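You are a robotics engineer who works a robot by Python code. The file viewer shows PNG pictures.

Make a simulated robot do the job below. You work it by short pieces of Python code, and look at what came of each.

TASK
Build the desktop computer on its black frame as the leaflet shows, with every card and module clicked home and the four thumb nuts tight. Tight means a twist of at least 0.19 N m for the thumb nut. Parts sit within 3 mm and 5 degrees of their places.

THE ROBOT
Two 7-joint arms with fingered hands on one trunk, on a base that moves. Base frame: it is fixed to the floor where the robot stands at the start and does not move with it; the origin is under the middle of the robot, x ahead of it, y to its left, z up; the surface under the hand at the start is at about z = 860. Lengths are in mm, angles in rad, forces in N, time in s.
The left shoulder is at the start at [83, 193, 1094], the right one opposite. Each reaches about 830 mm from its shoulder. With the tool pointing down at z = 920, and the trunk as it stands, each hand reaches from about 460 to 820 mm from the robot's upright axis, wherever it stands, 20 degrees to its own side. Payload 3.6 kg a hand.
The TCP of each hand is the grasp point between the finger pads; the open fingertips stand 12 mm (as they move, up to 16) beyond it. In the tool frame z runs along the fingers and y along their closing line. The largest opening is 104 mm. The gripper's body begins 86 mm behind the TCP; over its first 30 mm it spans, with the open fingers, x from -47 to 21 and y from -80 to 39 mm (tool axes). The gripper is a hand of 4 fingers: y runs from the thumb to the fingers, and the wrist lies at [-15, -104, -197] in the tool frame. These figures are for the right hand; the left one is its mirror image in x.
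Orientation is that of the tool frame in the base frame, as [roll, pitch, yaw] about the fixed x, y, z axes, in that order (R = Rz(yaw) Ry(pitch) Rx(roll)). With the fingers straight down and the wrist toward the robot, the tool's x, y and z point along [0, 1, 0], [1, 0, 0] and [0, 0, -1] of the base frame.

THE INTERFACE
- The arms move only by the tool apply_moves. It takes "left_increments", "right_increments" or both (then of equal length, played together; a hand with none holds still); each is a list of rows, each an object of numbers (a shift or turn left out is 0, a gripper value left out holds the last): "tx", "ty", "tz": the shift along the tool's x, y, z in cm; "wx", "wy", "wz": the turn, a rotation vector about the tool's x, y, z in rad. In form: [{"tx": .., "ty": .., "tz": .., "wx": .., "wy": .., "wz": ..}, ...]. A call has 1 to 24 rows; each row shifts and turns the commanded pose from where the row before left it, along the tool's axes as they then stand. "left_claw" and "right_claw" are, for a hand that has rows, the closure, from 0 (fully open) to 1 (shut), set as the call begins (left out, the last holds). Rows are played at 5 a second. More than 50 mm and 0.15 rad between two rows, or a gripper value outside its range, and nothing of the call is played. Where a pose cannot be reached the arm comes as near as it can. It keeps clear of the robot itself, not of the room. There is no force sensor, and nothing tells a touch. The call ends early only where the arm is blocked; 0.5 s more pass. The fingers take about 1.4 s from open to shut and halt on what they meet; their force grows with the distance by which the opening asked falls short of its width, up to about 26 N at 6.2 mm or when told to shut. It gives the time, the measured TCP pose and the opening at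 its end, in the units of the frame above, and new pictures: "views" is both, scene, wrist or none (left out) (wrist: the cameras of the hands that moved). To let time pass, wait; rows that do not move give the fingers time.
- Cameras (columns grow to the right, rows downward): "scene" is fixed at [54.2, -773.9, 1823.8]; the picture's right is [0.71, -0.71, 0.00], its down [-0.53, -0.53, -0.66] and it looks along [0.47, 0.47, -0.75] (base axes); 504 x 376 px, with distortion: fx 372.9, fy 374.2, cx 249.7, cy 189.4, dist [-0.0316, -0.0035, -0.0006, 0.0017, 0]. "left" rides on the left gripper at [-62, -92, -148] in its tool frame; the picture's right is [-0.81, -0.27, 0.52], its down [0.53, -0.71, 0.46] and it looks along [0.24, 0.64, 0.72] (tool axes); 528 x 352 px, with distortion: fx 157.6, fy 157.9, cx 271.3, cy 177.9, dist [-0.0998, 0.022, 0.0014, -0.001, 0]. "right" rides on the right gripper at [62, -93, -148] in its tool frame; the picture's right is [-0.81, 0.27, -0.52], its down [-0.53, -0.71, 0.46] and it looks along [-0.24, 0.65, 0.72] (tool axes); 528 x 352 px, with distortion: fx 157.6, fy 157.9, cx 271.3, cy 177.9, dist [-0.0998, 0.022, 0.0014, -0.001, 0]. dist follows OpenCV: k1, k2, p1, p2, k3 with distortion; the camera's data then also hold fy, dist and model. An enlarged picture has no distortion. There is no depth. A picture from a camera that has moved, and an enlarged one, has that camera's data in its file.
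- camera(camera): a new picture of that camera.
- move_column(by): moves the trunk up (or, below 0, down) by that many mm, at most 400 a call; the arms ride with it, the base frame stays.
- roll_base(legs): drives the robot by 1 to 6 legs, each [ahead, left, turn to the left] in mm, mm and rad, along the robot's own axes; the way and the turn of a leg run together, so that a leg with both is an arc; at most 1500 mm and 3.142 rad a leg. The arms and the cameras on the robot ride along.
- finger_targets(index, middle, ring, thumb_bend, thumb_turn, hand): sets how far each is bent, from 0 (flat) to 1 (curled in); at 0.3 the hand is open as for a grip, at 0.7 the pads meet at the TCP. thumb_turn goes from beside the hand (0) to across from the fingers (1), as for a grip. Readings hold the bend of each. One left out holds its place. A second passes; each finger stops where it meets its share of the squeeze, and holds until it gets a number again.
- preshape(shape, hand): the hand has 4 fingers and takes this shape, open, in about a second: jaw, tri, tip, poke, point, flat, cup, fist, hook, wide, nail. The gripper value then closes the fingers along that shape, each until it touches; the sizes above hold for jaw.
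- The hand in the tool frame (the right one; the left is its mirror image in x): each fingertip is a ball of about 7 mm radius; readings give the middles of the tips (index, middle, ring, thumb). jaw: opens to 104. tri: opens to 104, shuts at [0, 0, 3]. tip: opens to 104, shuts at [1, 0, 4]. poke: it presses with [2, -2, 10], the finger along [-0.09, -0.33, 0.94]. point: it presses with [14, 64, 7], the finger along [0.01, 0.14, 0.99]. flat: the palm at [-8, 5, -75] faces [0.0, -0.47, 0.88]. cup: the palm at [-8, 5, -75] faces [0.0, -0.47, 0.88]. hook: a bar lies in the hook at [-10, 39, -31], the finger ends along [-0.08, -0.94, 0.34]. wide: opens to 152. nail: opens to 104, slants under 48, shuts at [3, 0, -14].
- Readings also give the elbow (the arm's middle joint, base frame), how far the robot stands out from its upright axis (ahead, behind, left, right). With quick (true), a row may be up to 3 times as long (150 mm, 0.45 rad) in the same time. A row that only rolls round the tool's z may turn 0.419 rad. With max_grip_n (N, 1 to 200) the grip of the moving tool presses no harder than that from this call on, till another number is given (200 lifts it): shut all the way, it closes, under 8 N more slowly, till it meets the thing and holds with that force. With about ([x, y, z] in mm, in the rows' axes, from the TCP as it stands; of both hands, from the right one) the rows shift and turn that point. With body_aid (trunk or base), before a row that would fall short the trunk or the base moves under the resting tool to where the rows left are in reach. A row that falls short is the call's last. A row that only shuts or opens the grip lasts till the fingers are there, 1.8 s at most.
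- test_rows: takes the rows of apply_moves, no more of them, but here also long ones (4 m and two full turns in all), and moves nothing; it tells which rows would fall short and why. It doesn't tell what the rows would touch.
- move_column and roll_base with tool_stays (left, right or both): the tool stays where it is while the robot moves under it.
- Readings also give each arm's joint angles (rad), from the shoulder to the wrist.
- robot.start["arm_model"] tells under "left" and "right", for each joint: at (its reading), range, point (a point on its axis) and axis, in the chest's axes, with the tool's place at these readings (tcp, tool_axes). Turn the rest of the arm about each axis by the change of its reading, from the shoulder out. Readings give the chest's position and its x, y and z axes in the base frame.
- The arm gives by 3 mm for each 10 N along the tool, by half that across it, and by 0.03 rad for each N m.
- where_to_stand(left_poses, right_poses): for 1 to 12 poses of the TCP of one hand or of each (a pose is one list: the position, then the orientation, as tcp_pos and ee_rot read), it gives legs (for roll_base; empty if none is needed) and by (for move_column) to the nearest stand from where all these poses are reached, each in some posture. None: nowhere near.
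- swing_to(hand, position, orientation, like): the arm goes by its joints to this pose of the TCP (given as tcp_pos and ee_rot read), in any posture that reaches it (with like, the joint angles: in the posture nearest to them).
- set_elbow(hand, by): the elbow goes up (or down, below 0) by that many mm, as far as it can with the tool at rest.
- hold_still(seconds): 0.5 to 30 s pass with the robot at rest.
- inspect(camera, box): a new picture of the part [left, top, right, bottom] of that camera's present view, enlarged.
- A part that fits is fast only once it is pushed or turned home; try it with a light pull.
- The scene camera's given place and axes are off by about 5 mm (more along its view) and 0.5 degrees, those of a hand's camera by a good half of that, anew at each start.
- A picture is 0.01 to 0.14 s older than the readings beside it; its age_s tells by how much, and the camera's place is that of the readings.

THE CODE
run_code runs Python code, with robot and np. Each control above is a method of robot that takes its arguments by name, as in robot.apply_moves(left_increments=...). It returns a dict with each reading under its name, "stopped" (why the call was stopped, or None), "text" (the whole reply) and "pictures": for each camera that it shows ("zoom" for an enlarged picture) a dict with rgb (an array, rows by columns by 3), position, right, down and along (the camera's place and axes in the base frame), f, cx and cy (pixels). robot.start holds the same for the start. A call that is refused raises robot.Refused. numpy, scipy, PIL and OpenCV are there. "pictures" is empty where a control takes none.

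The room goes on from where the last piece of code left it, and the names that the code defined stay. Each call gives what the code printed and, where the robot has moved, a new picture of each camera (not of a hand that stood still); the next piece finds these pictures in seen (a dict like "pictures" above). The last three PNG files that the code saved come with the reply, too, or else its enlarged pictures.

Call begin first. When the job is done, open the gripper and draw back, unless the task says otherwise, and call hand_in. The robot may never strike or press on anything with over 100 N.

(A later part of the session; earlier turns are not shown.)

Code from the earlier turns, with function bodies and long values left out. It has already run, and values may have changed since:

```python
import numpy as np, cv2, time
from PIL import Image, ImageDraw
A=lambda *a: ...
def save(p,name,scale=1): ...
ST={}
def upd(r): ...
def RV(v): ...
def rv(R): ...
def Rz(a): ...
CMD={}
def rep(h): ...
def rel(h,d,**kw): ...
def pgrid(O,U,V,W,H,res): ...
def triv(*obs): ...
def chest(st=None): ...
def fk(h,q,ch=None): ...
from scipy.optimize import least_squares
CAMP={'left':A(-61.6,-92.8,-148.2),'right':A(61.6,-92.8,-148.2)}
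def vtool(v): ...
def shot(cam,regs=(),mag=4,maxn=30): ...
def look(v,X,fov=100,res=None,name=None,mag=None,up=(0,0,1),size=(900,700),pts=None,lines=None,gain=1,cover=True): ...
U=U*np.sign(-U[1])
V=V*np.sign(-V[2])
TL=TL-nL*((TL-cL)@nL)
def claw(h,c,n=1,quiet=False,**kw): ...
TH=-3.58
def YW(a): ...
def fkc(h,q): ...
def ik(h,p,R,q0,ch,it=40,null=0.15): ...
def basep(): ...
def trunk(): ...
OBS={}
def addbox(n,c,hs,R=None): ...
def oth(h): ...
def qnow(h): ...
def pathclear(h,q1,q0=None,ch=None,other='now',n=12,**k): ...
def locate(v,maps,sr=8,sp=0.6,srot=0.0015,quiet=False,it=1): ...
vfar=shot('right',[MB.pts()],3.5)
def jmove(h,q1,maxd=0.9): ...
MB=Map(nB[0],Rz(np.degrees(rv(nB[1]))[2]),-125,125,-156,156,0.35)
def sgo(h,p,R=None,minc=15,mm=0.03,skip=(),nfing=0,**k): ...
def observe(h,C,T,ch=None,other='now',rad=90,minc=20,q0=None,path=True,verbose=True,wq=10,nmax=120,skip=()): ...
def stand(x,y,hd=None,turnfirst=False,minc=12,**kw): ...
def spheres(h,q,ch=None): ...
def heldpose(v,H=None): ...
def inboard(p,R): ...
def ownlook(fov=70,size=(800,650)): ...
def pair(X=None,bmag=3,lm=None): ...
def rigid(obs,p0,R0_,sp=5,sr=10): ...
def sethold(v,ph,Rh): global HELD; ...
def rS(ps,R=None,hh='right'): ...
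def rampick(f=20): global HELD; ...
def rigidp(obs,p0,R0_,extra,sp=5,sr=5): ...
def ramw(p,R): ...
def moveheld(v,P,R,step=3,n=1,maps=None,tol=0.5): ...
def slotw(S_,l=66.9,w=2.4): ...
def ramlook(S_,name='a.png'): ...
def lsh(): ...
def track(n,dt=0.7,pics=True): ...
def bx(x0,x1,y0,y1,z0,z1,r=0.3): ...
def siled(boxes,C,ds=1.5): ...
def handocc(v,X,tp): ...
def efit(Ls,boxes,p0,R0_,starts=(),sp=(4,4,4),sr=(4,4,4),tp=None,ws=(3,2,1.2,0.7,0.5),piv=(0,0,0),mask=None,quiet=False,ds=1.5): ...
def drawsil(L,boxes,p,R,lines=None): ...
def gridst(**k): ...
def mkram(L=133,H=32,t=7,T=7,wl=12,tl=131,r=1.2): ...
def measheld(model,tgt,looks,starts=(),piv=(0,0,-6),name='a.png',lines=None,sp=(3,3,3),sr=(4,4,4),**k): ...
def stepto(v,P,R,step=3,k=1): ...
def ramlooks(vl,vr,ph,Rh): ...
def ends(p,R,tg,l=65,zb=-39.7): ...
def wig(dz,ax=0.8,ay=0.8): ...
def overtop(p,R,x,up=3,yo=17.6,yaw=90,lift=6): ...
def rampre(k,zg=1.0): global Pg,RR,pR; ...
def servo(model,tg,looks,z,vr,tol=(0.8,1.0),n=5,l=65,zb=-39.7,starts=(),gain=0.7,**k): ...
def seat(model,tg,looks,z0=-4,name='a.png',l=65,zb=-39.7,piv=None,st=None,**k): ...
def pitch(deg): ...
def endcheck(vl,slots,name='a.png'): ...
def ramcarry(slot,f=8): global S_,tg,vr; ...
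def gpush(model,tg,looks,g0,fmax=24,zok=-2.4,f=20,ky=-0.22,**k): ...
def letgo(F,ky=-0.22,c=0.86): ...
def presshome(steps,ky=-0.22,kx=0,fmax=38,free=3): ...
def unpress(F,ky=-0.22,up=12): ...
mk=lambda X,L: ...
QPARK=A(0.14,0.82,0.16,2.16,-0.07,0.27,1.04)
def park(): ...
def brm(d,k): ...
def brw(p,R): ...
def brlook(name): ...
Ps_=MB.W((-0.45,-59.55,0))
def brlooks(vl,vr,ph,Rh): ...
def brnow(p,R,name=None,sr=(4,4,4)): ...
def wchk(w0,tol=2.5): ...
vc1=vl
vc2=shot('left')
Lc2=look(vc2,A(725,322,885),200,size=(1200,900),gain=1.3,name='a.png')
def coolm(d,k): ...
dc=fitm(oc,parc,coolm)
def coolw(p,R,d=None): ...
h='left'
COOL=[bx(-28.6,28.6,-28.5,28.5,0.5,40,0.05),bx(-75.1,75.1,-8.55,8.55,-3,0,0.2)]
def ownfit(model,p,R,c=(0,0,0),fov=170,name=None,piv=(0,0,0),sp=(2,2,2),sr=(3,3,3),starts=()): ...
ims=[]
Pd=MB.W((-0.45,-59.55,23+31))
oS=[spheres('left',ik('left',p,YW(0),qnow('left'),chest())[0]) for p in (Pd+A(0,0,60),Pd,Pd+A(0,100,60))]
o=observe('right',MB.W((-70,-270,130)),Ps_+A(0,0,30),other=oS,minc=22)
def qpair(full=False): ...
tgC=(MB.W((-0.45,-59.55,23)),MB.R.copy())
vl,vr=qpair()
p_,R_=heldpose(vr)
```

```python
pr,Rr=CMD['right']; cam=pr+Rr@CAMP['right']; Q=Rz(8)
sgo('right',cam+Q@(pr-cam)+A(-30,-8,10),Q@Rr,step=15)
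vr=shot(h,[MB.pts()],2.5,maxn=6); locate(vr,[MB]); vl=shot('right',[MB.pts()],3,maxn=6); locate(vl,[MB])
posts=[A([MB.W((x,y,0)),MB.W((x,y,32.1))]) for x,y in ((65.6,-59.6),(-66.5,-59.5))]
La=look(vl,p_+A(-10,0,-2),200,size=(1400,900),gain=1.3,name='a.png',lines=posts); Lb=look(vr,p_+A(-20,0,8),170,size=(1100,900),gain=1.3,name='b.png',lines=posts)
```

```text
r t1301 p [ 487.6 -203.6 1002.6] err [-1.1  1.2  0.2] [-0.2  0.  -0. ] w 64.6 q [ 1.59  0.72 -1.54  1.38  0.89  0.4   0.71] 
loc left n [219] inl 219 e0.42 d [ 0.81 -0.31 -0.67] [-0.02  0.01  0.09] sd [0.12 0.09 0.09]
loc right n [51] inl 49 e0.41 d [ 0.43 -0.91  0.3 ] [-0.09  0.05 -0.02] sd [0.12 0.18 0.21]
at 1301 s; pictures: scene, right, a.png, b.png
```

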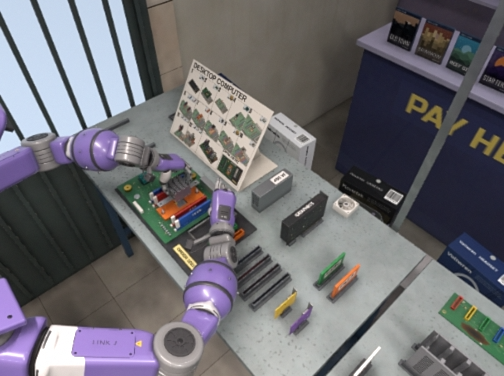

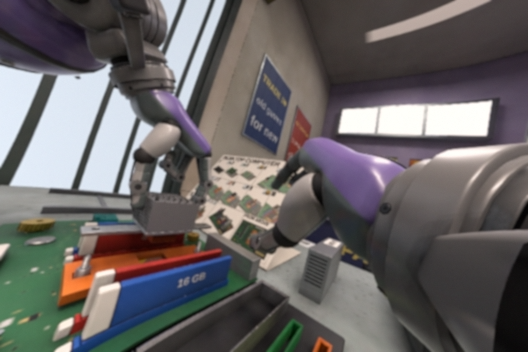

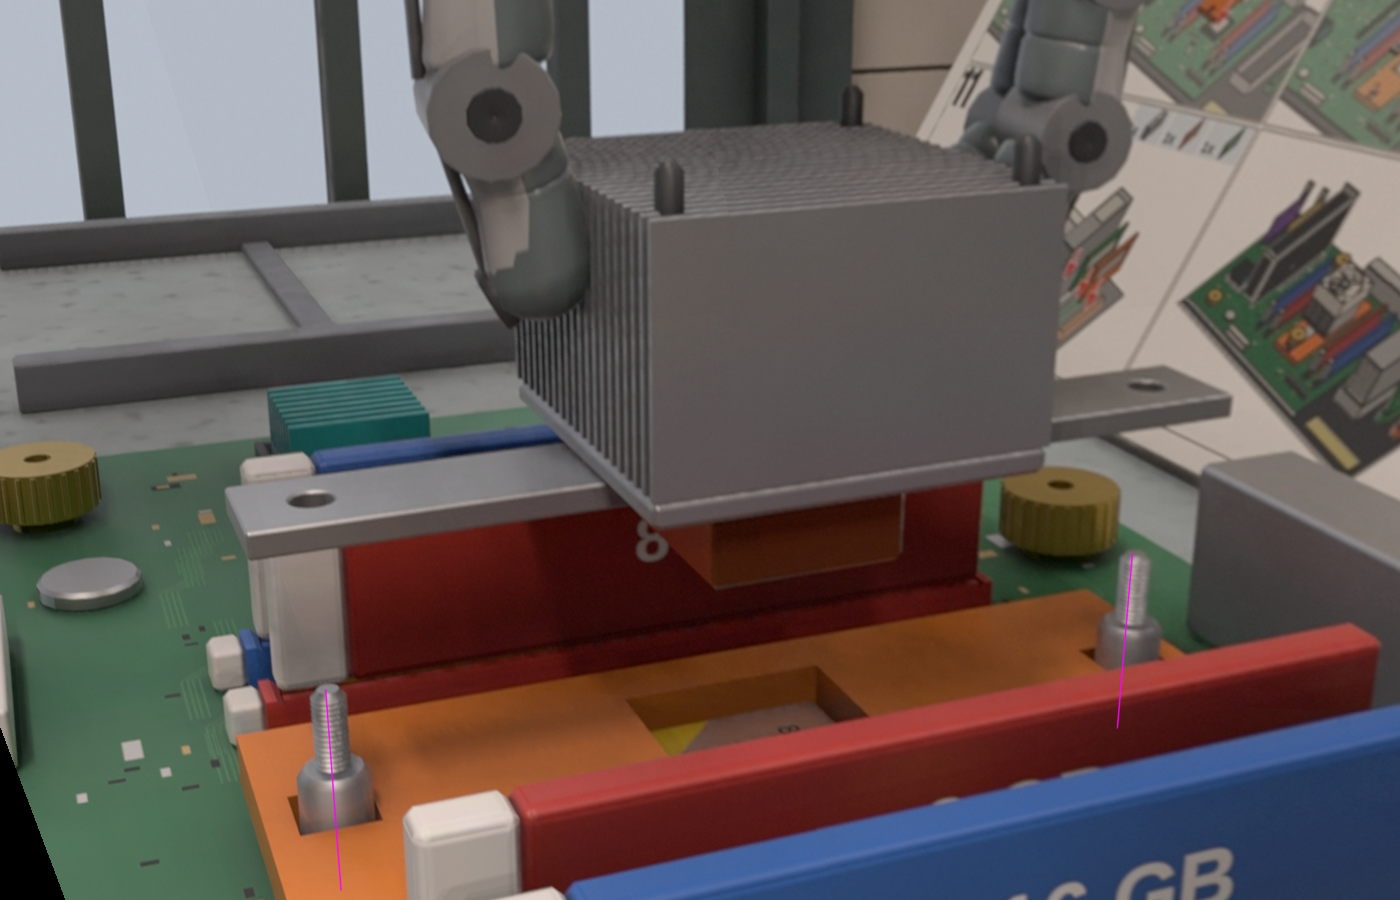

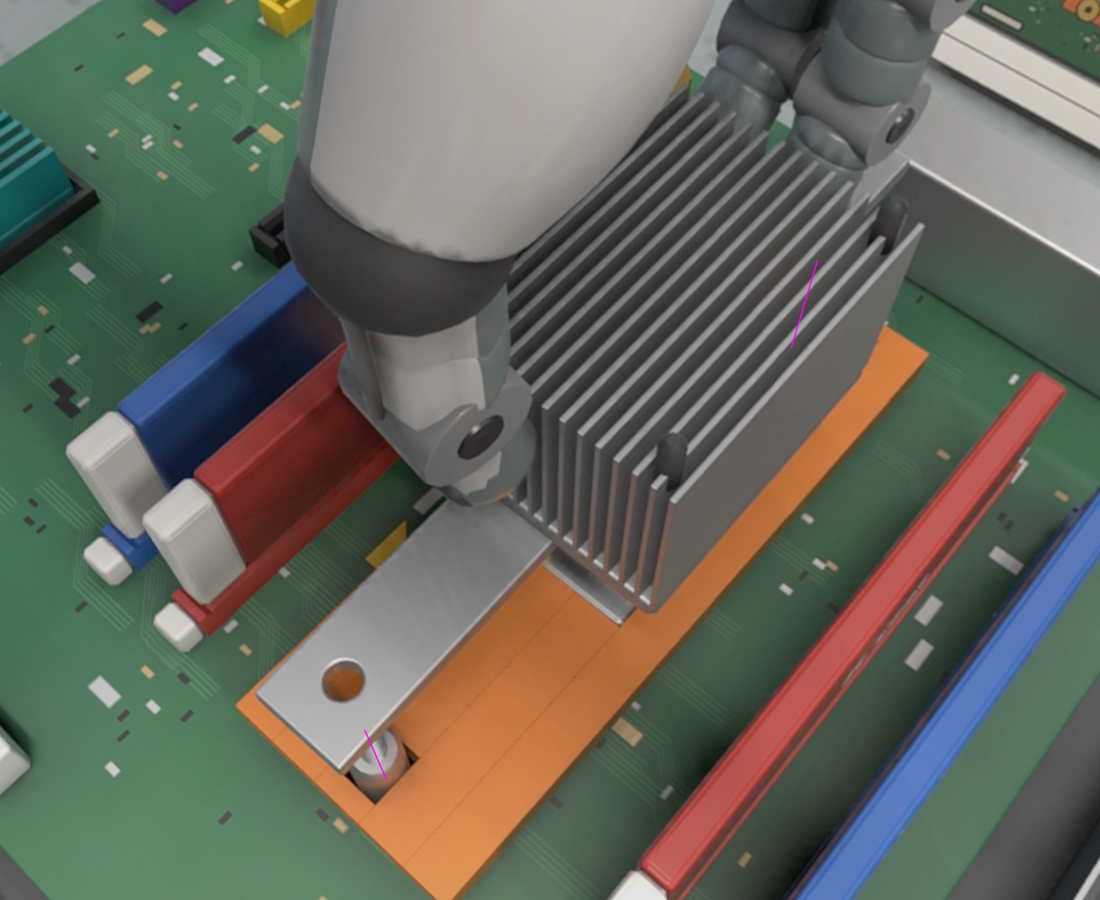

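```python
def rfit(obs,p0,Ra,sp=5,sr=5,quiet=False):
    def f(x):
        R=RV(np.radians(x[3:]))@Ra; r=[]
        for (v,n),X in obs:
            e=p0+x[:3]+R@A(X)-v.P[0]; u=v.ray(n); r.append((e-u*(e@u))/0.25)
        return np.r_[np.ravel(r),x[:3]/sp,x[3:]/sr]
    o=least_squares(f,np.zeros(6),loss='soft_l1',f_scale=2); x=o.x
    if not quiet: print('rfit res',(np.linalg.norm(f(x)[:3*len(obs)].reshape(-1,3),axis=1)*0.25).round(2),'sd',np.sqrt(np.diag(np.linalg.inv(o.jac.T@o.jac))).round(2))
    return p0+x[:3],RV(np.radians(x[3:]))@Ra
def cpt(k):
    d=dict(dc); d.update(u=0,v=0,z=0,yaw=-TH); return coolm(d,k)
ca=[((311,498),('h',-1,0)),((1146,385),('h',1,0)),((226,488),('s',-1,1)),((248,531),('s',-1,-1)),((1166,366),('s',1,1)),((1230,396),('s',1,-1)),((651,217),('t',-1,-1)),((1067,184),('t',1,-1)),((669,174),('p',-1,-1)),((1027,148),('p',1,-1)),((852,95),('p',1,1))]
cb=[((343,680),('h',-1,0)),((256,692),('s',-1,1)),((341,768),('s',-1,-1)),((675,503),('t',-1,-1)),((925,225),('t',1,-1)),((672,446),('p',-1,-1)),((893,208),('p',1,-1))]
oo=[(La.o(*a),cpt(k)) for a,k in ca]+[(Lb.o(*a),cpt(k)) for a,k in cb]
p_,R_=rfit(oo,p_,R_); sethold(vr,p_,R_); print(inboard(p_,R_)); print(ends(p_,R_,tgC,66,0))
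print('tri hole',triv(La.o(311,498),Lb.o(343,680)), (triv(La.o(311,498),Lb.o(343,680))[0]-MB.p)@MB.R)
# copper block corners
for a in ((716,588),(903,555)):
    d=vl.ray(La.n(*a)); P=R_.T@(vl.P[0]-p_); dd=R_.T@d
    for w in (15,16): print(a,w,(P+dd*((-w-P[1])/dd[1])).round(1))
STRAP=[bx(-75.1,-28,-8.55,8.55,-3.9,0,0.3),bx(28,75.1,-8.55,8.55,-3.9,0,0.3),bx(-28.6,28.6,-28.5,28.5,0,40,0.05)]
save(np.hstack([drawsil(L,STRAP,p_,R_) for L in (La,Lb)]),'a.png')
```

```text
rfit res [0.22 0.27 0.39 0.07 0.47 0.22 0.45 0.45 0.3  0.34 0.44 0.25 0.48 0.34 0.37 0.3  0.4  0.58] sd [0.1  0.14 0.1  0.17 0.08 0.1 ]
(array([ -0.92, -60.73,  60.86]), array([ 0.14, -0.06,  0.26]))
[[-0.462 -1.493 37.794]
 [-0.472 -0.87  37.921]]
tri hole (array([374.11 , -74.581, 940.478]), array([0.14, 0.14])) [-66.799 -60.754  60.669]
(716, 588) 15 [-14.1 -15.  -15.4]
(716, 588) 16 [-14.6 -16.  -14.9]
(903, 555) 15 [ 14.9 -15.  -15. ]
(903, 555) 16 [ 14.3 -16.  -14.6]
at 1301 s; pictures: none, as the robot has not moved
```

```python
tgC=(MB.W((-0.45,-59.55,22.6)),MB.R.copy())
def cmask(Xw,L):
    X=(Xw-PC[0])@PC[1]; return (X[:,2]<3)|((X[:,1]<-27)&(L.v.cam=='right'))
def cmeas(name='a.png'):
    global PC
    vl,vr=qpair(); PC=heldpose(vr); p,R=PC
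    La=look(vl,p+A(-10,0,-2),200,size=(1200,620),gain=1.3); Lb=look(vr,p+R@A(-45,0,0),100,size=(700,620),gain=1.3)
    p2,R2=efit([La,Lb],STRAP,p,R,tp=vtool(vr),piv=(0,0,28),sp=(.5,.5,.5),sr=(.5,.5,.5),ws=(0.8,0.5,0.4),mask=cmask,quiet=True)
    print('held',ends(p,R,tgC,66,0).round(2).tolist(),'efit',ends(p2,R2,tgC,66,0).round(2).tolist(),'rot',np.degrees(rv(tgC[1].T@R2)).round(2),'give',(vtool(vr)[0]-CMD[h][0]).round(2),'w',ST[h+'_width'])
    if name: save(np.hstack([drawsil(L,STRAP,p2,R2) for L in (La,Lb)]),name)
    return p2,R2,vr,vl
stepto(vr,tgC[0]+A(0,0,16),tgC[1],step=5)
for i in range(4):
    p_,R_,vr,vl=cmeas(); e=ends(p_,R_,tgC,66,0)
    if np.abs(e[:,:2]).max()<0.35: break
    sethold(vr,p_,R_) if i==0 else None
    if i<3: stepto(vr,tgC[0]+A(0,0,15.2-0.3*i),tgC[1],k=0.8)
```

```text
held [[0.16, -0.64, 15.82], [0.14, 0.02, 16.14]] efit [[-0.06, -0.09, 15.72], [-0.07, 0.32, 16.24]] rot [ 0.32 -0.23  0.15] give [-0.11 -0.71 -1.15] w 49.8
at 1303 s; pictures: scene, left, a.png
```

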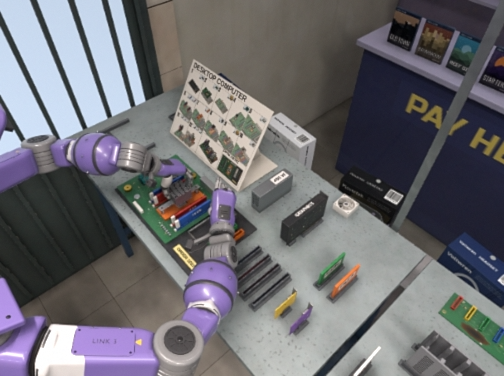

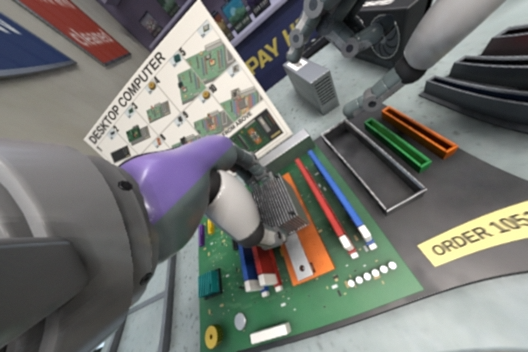

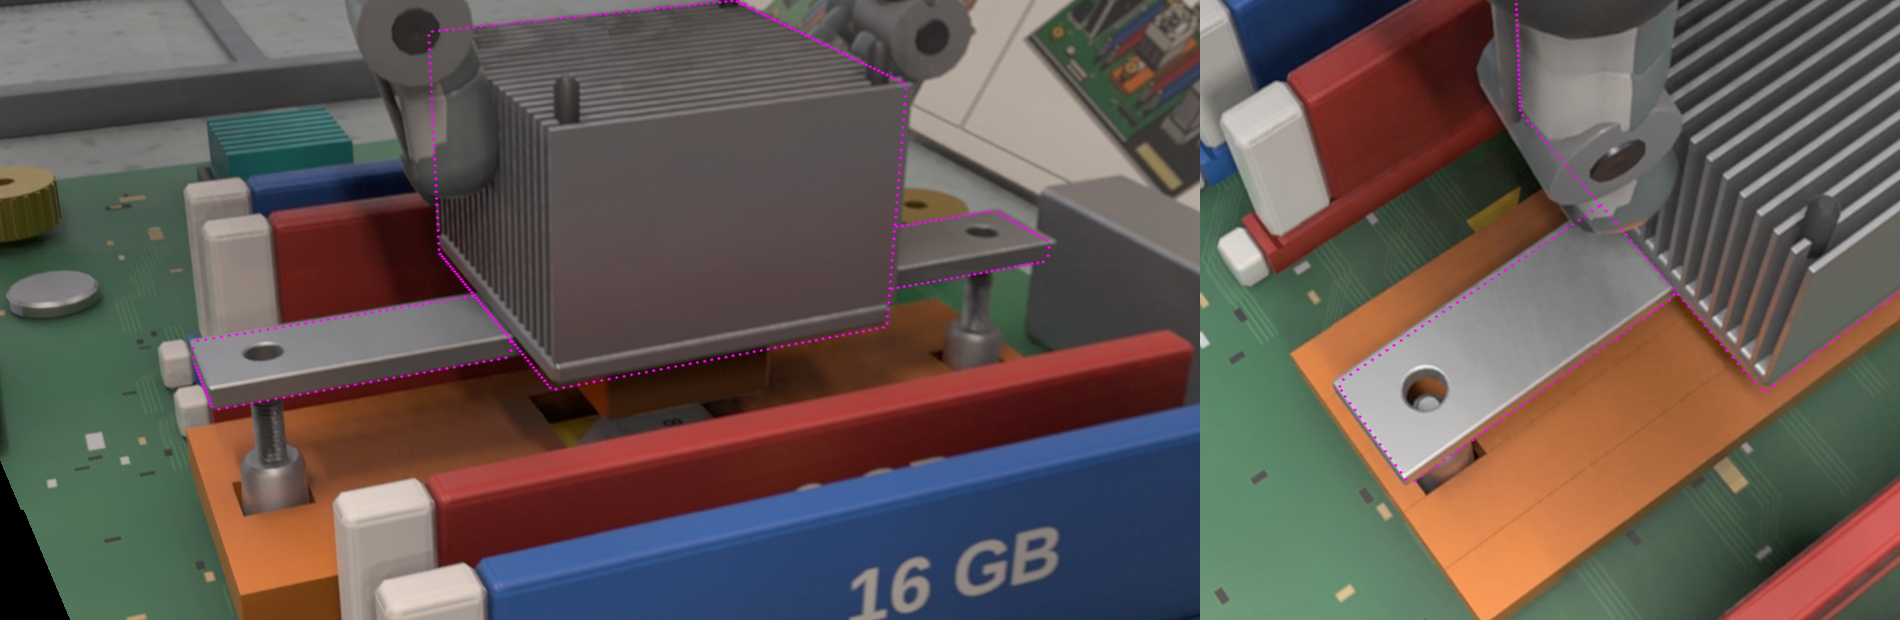

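```python
for dz in (3,2.5,3):
    rel(h,(0,0,-dz),step=1.3,quiet=True)
    p_,R_,vr,vl=cmeas(); e=ends(p_,R_,tgC,66,0)
    if (vtool(vr)[0]-CMD[h][0])[2]>1.0: print('resisting'); break
```

```text
held [[0.83, -0.12, 13.24], [0.82, 0.46, 13.39]] efit [[0.55, 0.24, 13.4], [0.53, 0.69, 13.54]] rot [ 0.28 -0.06  0.17] give [ 0.63 -0.27 -0.82] w 49.8
held [[0.33, -0.63, 10.8], [0.32, -0.04, 10.8]] efit [[0.06, -0.13, 11.03], [0.05, 0.06, 11.03]] rot [0.17 0.   0.06] give [ 0.14 -0.76 -0.83] w 49.8
held [[-0.65, 0.05, 7.75], [-0.66, 0.54, 7.97]] efit [[-0.84, 0.07, 7.84], [-0.85, 0.62, 7.9]] rot [ 0.33 -0.03  0.22] give [-0.85 -0.04 -0.77] w 49.8
at 1305 s; pictures: scene, left, a.png
```

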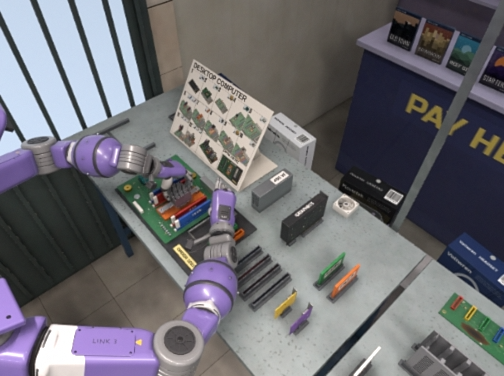

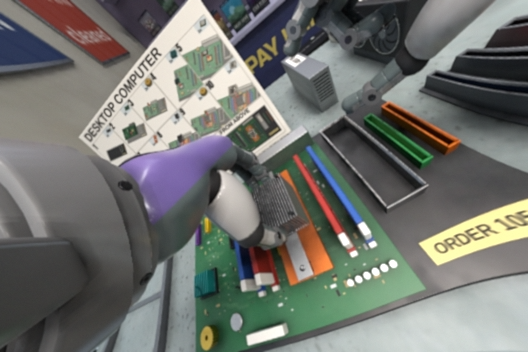

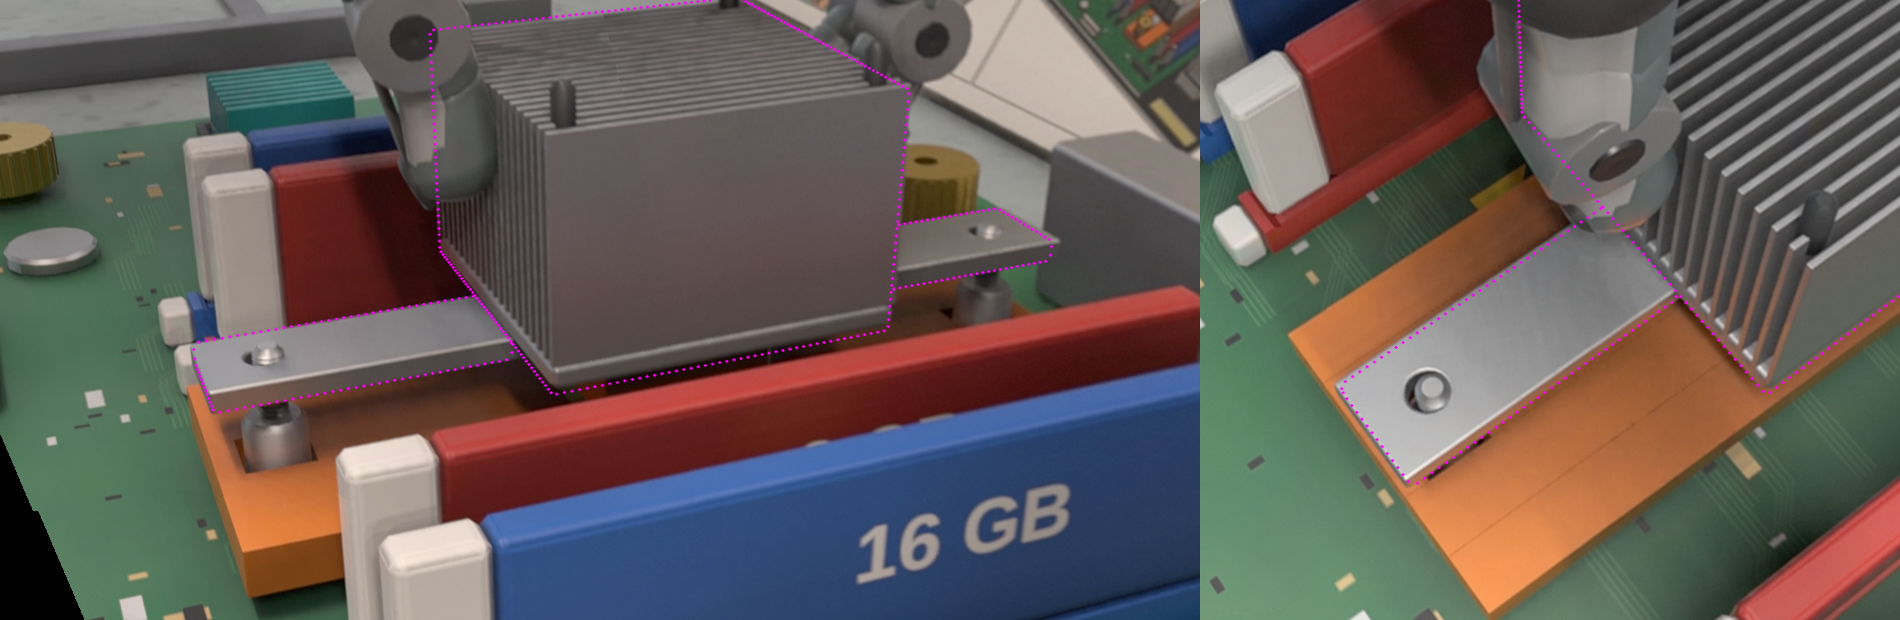

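```python
for dz in (3,3,2,1.5):
    rel(h,(0.15,-0.05,-dz),step=1.3,quiet=True)
    p_,R_,vr,vl=cmeas(); e=ends(p_,R_,tgC,66,0)
    if (vtool(vr)[0]-CMD[h][0])[2]>0.8: print('resisting'); break
```

```text
held [[0.55, -0.38, 4.46], [0.54, 0.25, 4.56]] efit [[0.37, 0.11, 4.37], [0.36, 0.32, 4.43]] rot [ 0.47 -0.03  0.07] give [ 0.2  -0.45 -1.12] w 49.8
held [[0.7, -0.4, 1.85], [0.69, 0.16, 1.91]] efit [[0.45, 0.04, 1.97], [0.44, 0.18, 1.67]] rot [0.4  0.13 0.03] give [ 0.21 -0.47 -0.75] w 49.8
held [[0.86, -0.54, 1.51], [0.85, 0.01, 1.62]] efit [[0.45, -0.62, 2.01], [0.43, -0.16, 1.51]] rot [0.12 0.21 0.18] give [ 0.2  -0.57  0.93] w 49.8
resisting
at 1307 s; pictures: scene, left, a.png
```

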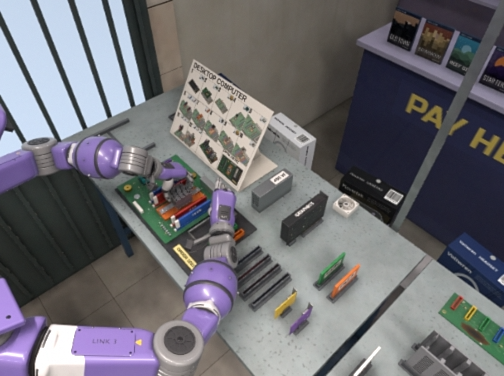

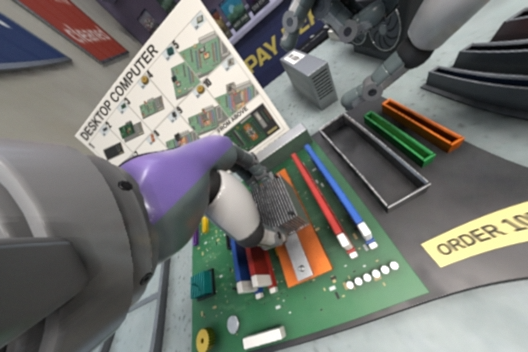

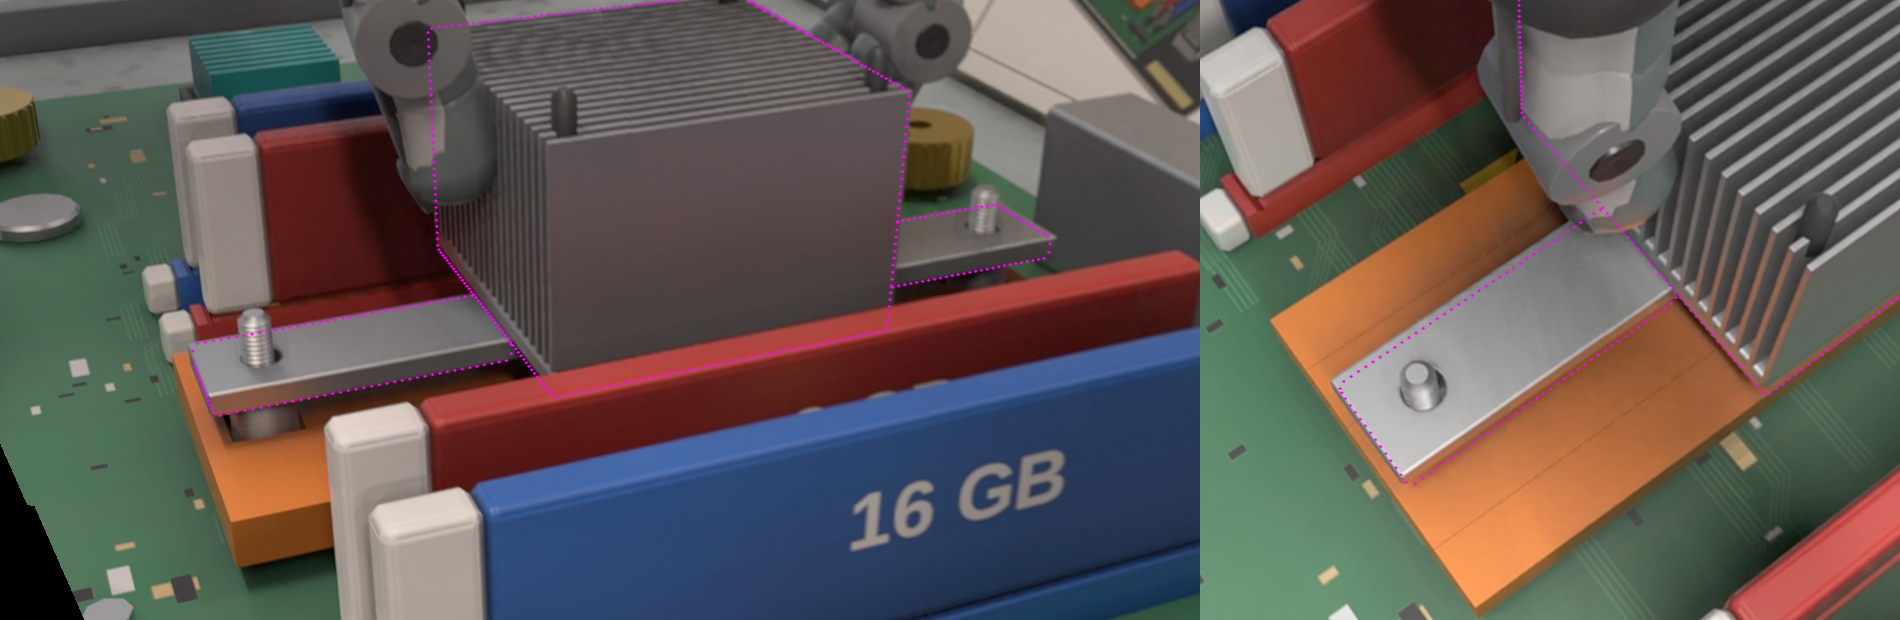

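```python
rel(h,(0,0,1),step=1,quiet=True)
claw(h,0.33,n=2)
rel(h,(0,0,45),step=8)
vl,vr=qpair()
La=look(vl,p_+A(-10,0,-2),200,size=(1400,800),gain=1.3,name='a.png'); Lb=look(vr,p_+A(-10,0,8),170,size=(1100,900),gain=1.3,name='b.png')
```

```text
left claw 0.33 w 71.7 [[-10.1, 41.4, 4.2], [7.9, 42.0, 4.3], [24.6, -7.6, -56.3], [0.5, -43.3, 2.7]] [0.43, 0.43, 0.96, 0.42, 0.99] 
l t1311 p [441.4 -77.3 979.9] err [-0.  -0.8 -1.2] [ 0.2  0.  -0.2] w 71.0 q [ 1.64  0.54 -1.15  1.69  0.73 -1.47  0.99]
at 1311 s; pictures: scene, left, a.png, b.png
```

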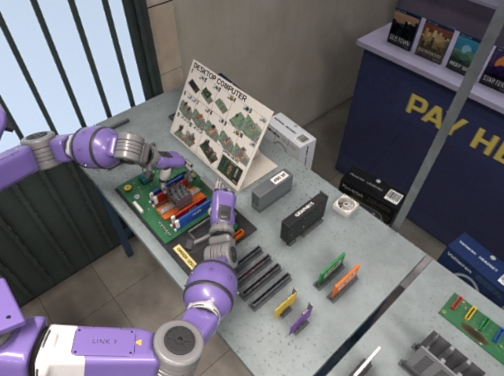

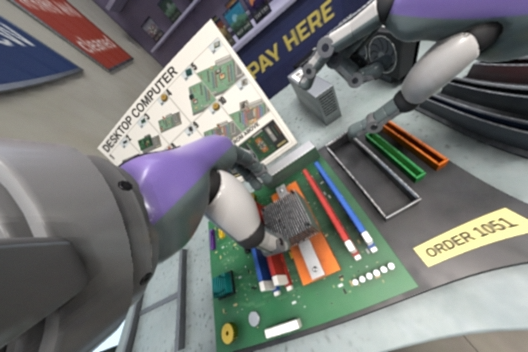

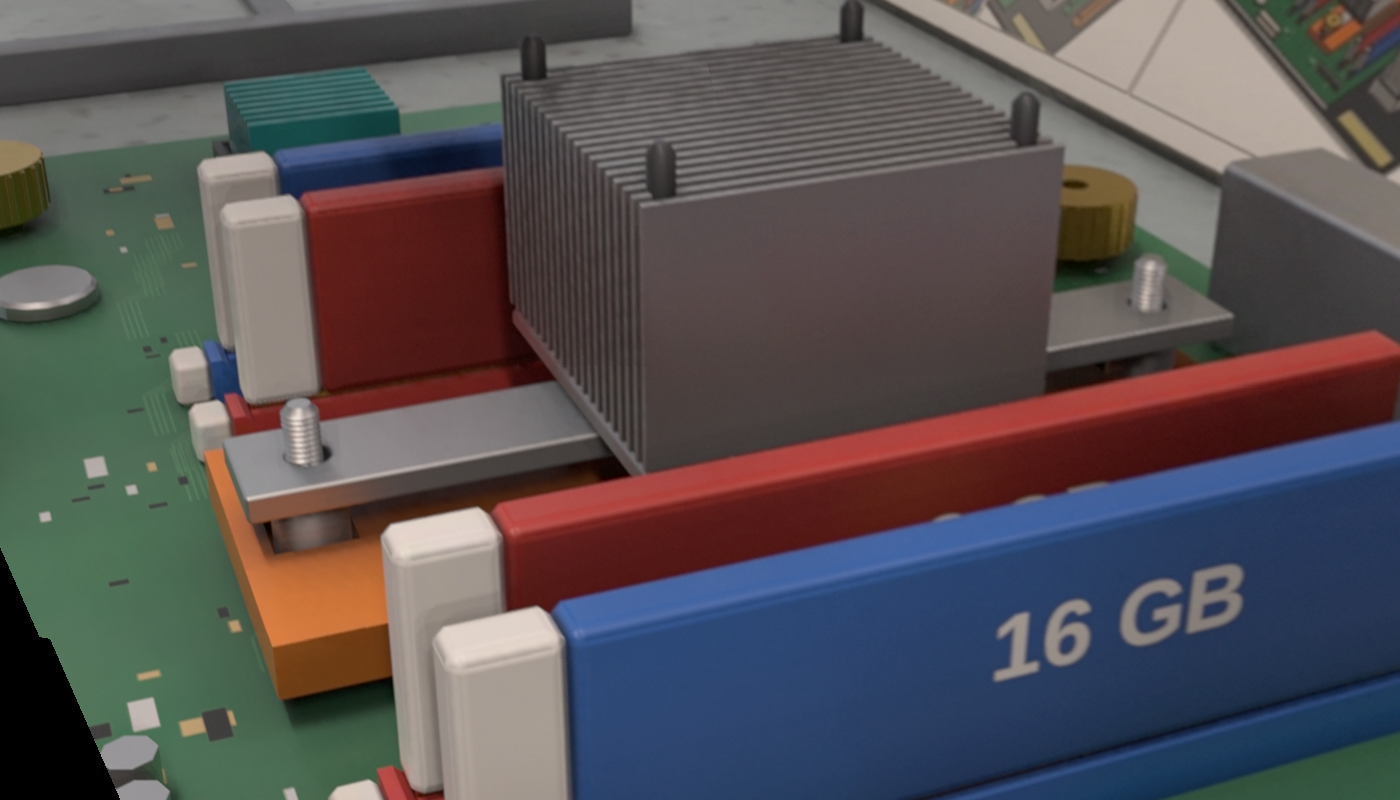

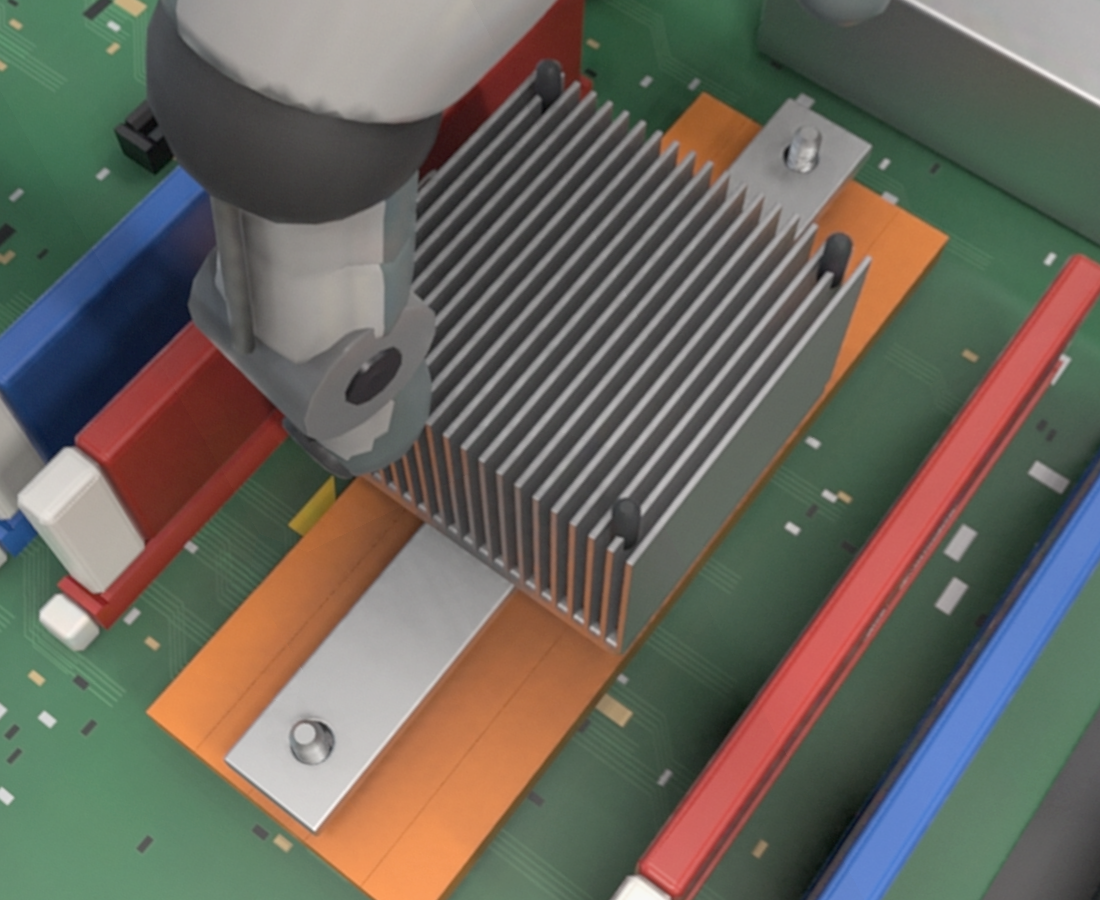

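```python
ca=[((223,440),('s',-1,1)),((248,499),('s',-1,-1)),((1234,315),('s',1,-1)),((641,206),('t',-1,-1)),((1063,147),('t',1,-1)),((501,75),('t',-1,1)),((661,154),('p',-1,-1)),((1026,104),('p',1,-1)),((852,9),('p',1,1)),((533,44),('p',-1,1))]
cb=[((226,761),('s',-1,1)),((315,830),('s',-1,-1)),((789,98),('s',1,1)),((872,146),('s',1,-1)),((629,566),('t',-1,-1)),((871,259),('t',1,-1)),((626,510),('p',-1,-1)),((838,246),('p',1,-1)),((549,72),('p',1,1))]
oo=[(La.o(*a),cpt(k)) for a,k in ca]+[(Lb.o(*a),cpt(k)) for a,k in cb]
pC,RC=rfit(oo,p_,R_); print(inboard(pC,RC))
print('tips',[((triv(La.o(*a),Lb.o(*b))[0]-MB.p)@MB.R).round(2) for a,b in (((299,403),(306,733)),((1151,258),(808,133)))])
addbox('cool2',MB.W((-0.45,-59.55,35)),(29,29,35),MB.R); del OBS['cooler']
# far nuts from the earlier views
for nm,v in (('far',vfar),('c2',vc2),('c1',vc1)):
    print(nm,v.P[0].round())
L=look(vfar,A(870,255,872),200,size=(1000,500),gain=1.3,name='a.png',cover=False)
L2=look(vc2,A(840,255,872),260,size=(1000,600),gain=1.3,name='b.png',cover=False)
```

```text
rfit res [0.35 0.25 0.79 0.2  0.48 0.42 0.42 0.68 0.56 0.51 0.52 0.24 0.41 0.07 0.53 0.29 0.36 0.27 0.22] sd [0.1  0.12 0.12 0.17 0.09 0.09]
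(array([  0.08, -59.32,  24.24]), array([-0.02, -0.03, -0.06]))
tips [array([-66.33, -59.81,  32.19]), array([ 65.46, -59.65,  31.9 ])]
far [ 486.  360. 1115.]
c2 [ 570.  346. 1130.]
c1 [ 563.  267. 1144.]
at 1311 s; pictures: a.png, b.png
```

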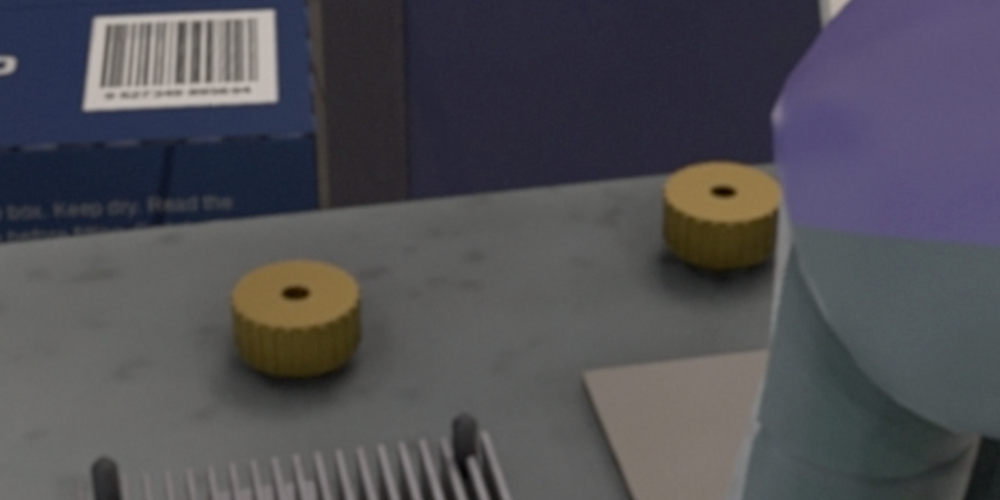

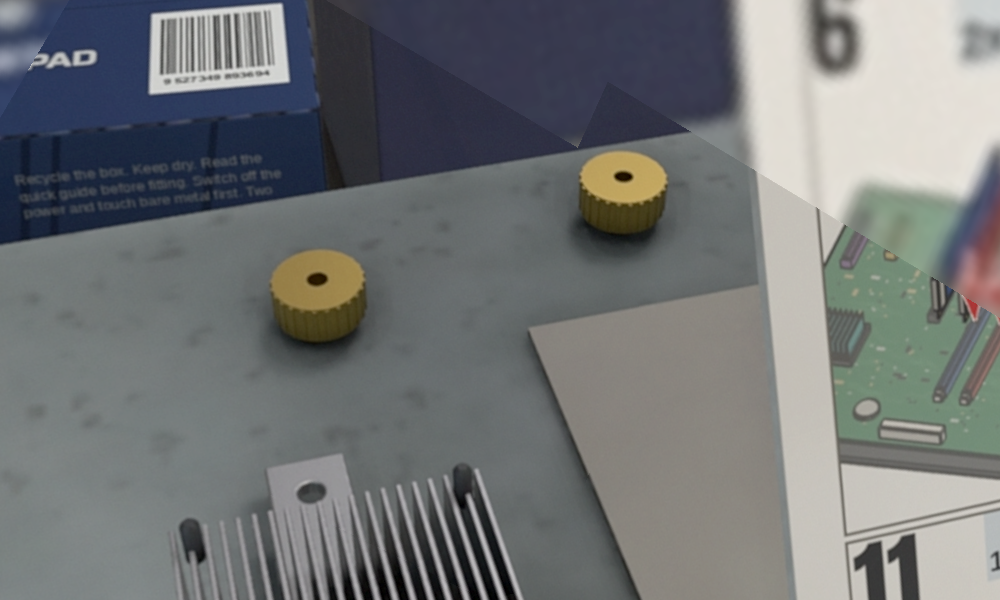

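```python
NC=triv(L.o(296,293),L2.o(317,279)); ND=triv(L.o(723,191),L2.o(623,176)); print(NC,ND)
for z in (873,875): print(z,L2.onz(317,279,z),L2.onz(623,176,z))
print('foot corner',triv(L.o(583,372),L2.o(528,329)), L2.onz(528,329,861), 'near corner',Lc2.onz(1075,893,860),'table edge',L2.onz(100,226,859),L2.onz(660,136,859))
print('leaf left edge', TL, TL+V*304, TL+U*420)
Lx=look(vc1,A(760,255,1050),420,size=(900,900),gain=1.2,name='a.png',cover=False,lines=[A([TL+U*420,TL,TL+V*304])])
```

```text
(array([858.06 , 298.705, 876.357]), array([0.2, 0.2])) (array([873.773, 206.657, 876.012]), array([0.18, 0.18]))
873 [861.903 298.273 873.   ] [877.351 205.202 873.   ]
875 [859.633 298.646 875.   ] [874.961 206.299 875.   ]
foot corner (array([834.202, 248.748, 864.814]), array([0.35, 0.35])) [838.01  247.707 861.   ] near corner [647.016 258.153 860.   ] table edge [920.498 349.653 859.   ] [909.332 178.885 859.   ]
leaf left edge [ 797.94   249.363 1128.904] [646.041 258.986 865.75 ] [ 771.386 -169.797 1128.904]
at 1311 s; pictures: a.png
```

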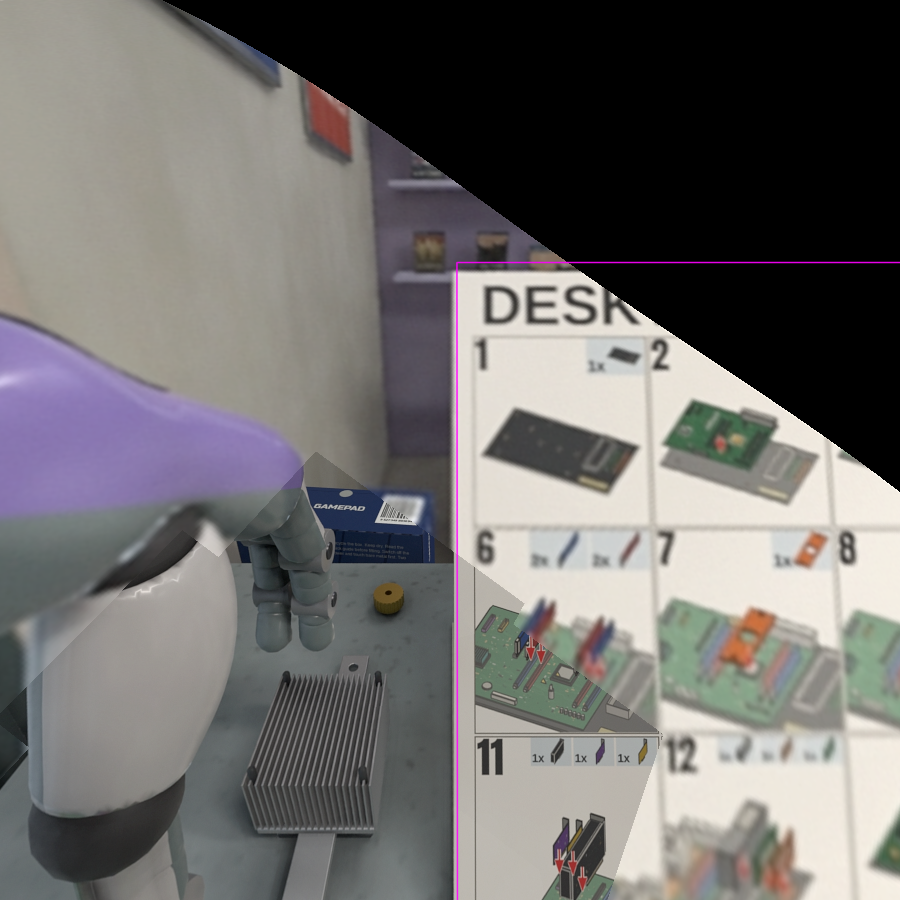

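```python
sgo('left',A(430,60,1030),YW(0),step=25,skip=('low',))
print(np.linalg.norm(np.diff(fkc('left',qnow('left'))[2][[1,3,5]],axis=0),axis=1), fk('left',qnow('left'))[2][1])
o=observe('right',A(120,-620,950),A(-50,-130,720),minc=30,rad=130)
```

```text
l t1312 p [ 430.2   60.1 1029.3] err [ 0.2  0.1 -0.7] [-0.  -0.1 -0. ] w 71.0 q [ 1.64  0.9  -1.01  1.82  0.95 -1.43  0.78] 
[313.351 289.383] [ -86.227   60.4   1203.465]
1389 cands
sc997 q [ 1.49  1.59 -1.95  1.53  2.38 -1.15  0.49] tcp [  29. -521.  823.] z [-0.36  0.91 -0.2 ] cam [ 120. -620.  950.] clr 127 table path -58 low m0.48
sc997 q [ 0.86  1.74 -1.17  1.95 -0.15  0.76 -0.75] tcp [ 195. -453.  920.] z [ 0.84  0.46 -0.29] cam [ 120. -620.  950.] clr 65 low path -17 low m0.56
sc997 q [ 1.57  1.65 -1.98  1.62  2.22 -1.1   0.78] tcp [  26. -528.  819.] z [-0.28  0.92 -0.29] cam [ 120. -620.  950.] clr 127 table path -54 table m0.59
at 1312 s; pictures: scene, left
```

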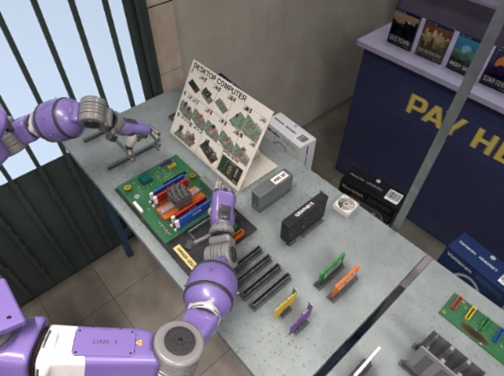

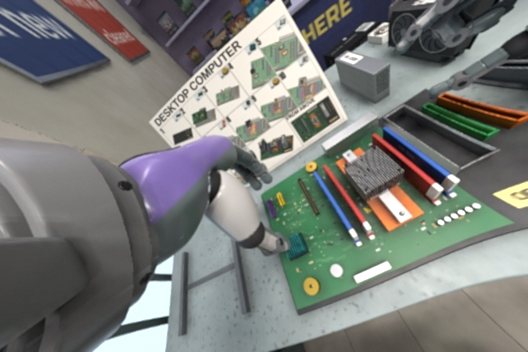

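```python
sgo('right',CMD['right'][0]+A(-60,-120,70),step=25)
print(pathclear('right',QPARK))
if pathclear('right',QPARK)[0]>20: jmove('right',QPARK,0.7)
o=observe('right',A(60,-620,930),A(0,-130,740),minc=30,rad=130)
```

```text
r t1314 p [ 426.6 -325.2 1071.6] err [-2.1 -0.4 -0.8] [-0.2  0.  -0. ] w 64.6 q [ 1.82  1.13 -1.7   1.64  0.74  0.49  1.  ] 
(np.float64(89.50452652884621), 'low')
r t1316 p [ 378.6 -240.6 1077.4] err [0.3 0.2 0.7] [ 0.1  0.1 -0.3] w 64.6 q [ 1.26  1.03 -1.09  1.82  0.5   0.42  0.99] 
r t1317 p [ 347.  -267.1 1092.8] err [ 0.3 -0.5 -0.3] [-0.2 -0.1 -0.1] w 64.6 q [ 0.83  1.04 -0.67  1.98  0.62  0.41  0.66] 
r t1319 p [ 308.8 -376.4 1087.8] err [-0.1 -0.1 -0.4] [ 0.2 -0.1 -0. ] w 64.6 q [ 0.14  0.82  0.16  2.16 -0.05  0.27  1.02] 
1513 cands
sc-13 q [-0.24  1.7  -0.16  1.73 -0.31  0.78  0.54] tcp [ 161. -504.  826.] z [ 0.35  0.15 -0.93] cam [  60. -620.  930.] clr 68 table path 12 table m0.78
sc-7 q [ 0.11  1.86 -0.64  1.95  0.05  0.62 -0.45] tcp [ 157. -480.  857.] z [ 0.7   0.22 -0.68] cam [  60. -620.  930.] clr 60 table path 20 table m0.56
sc-7 q [-0.64  1.01  0.64  2.05 -0.94  0.79 -0.14] tcp [ 174. -478.  896.] z [ 0.93  0.23 -0.29] cam [  60. -620.  930.] clr 68 table path 57 low m0.46
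at 1319 s; pictures: scene, right
```

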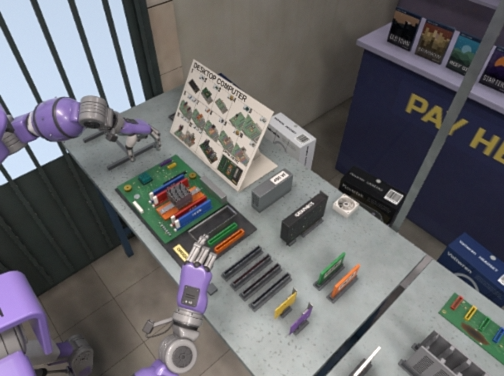

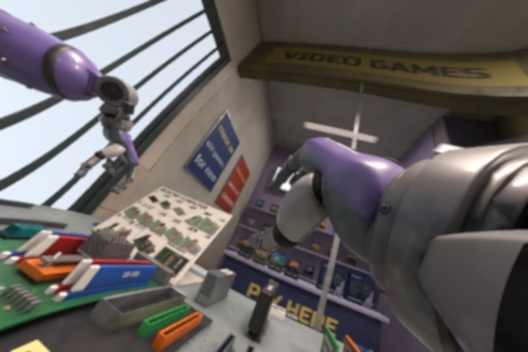

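```python
jmove('right',o[2][1],0.7)
def sidebody(name):
    v=shot('right'); b=basep(); Q=Rz(b[2]); O=A(b[0],b[1],0)
    G=pgrid(O+Q@A(-300,0,1150),Q@A(1,0,0),(0,0,-1),900,1150,1.25); v.cover(G[::25,::25],2,maxn=8)
    im=Image.fromarray((255*(v.sample(G)[0]/255)**0.75).astype(np.uint8)); d=ImageDraw.Draw(im)
    for x in range(-300,601,100):
        d.text(((x+300)/1.25+2,2),str(x),fill=(255,255,0))
        for z in range(0,1151,100):
            a,c=(x+300)/1.25,(1150-z)/1.25; d.line([a-4,c,a+4,c],fill=(255,0,255)); d.line([a,c-4,a,c+4],fill=(255,0,255)); d.text((2,c),str(z),fill=(255,255,0))
    im.save(name); print(v.P[0],b,trunk()); return v
vb=sidebody('a.png')
```

```text
r t1320 p [ 259.  -433.5  983.5] err [ 1.5 -0.9 -1.8] [-0.3 -0.2  0.1] w 64.6 q [-0.24  0.91  0.4   2.1  -0.51  0.54  0.45] 
r t1321 p [ 175.  -477.3  895. ] err [ 0.6  0.7 -0.7] [-0.2 -0.3  0.2] w 64.6 q [-0.63  1.    0.64  2.05 -0.95  0.8  -0.13] 
[  58.473 -620.242  930.166] [-155.8   -126.3     -3.037] 110.0
at 1321 s; pictures: scene, right, a.png
```

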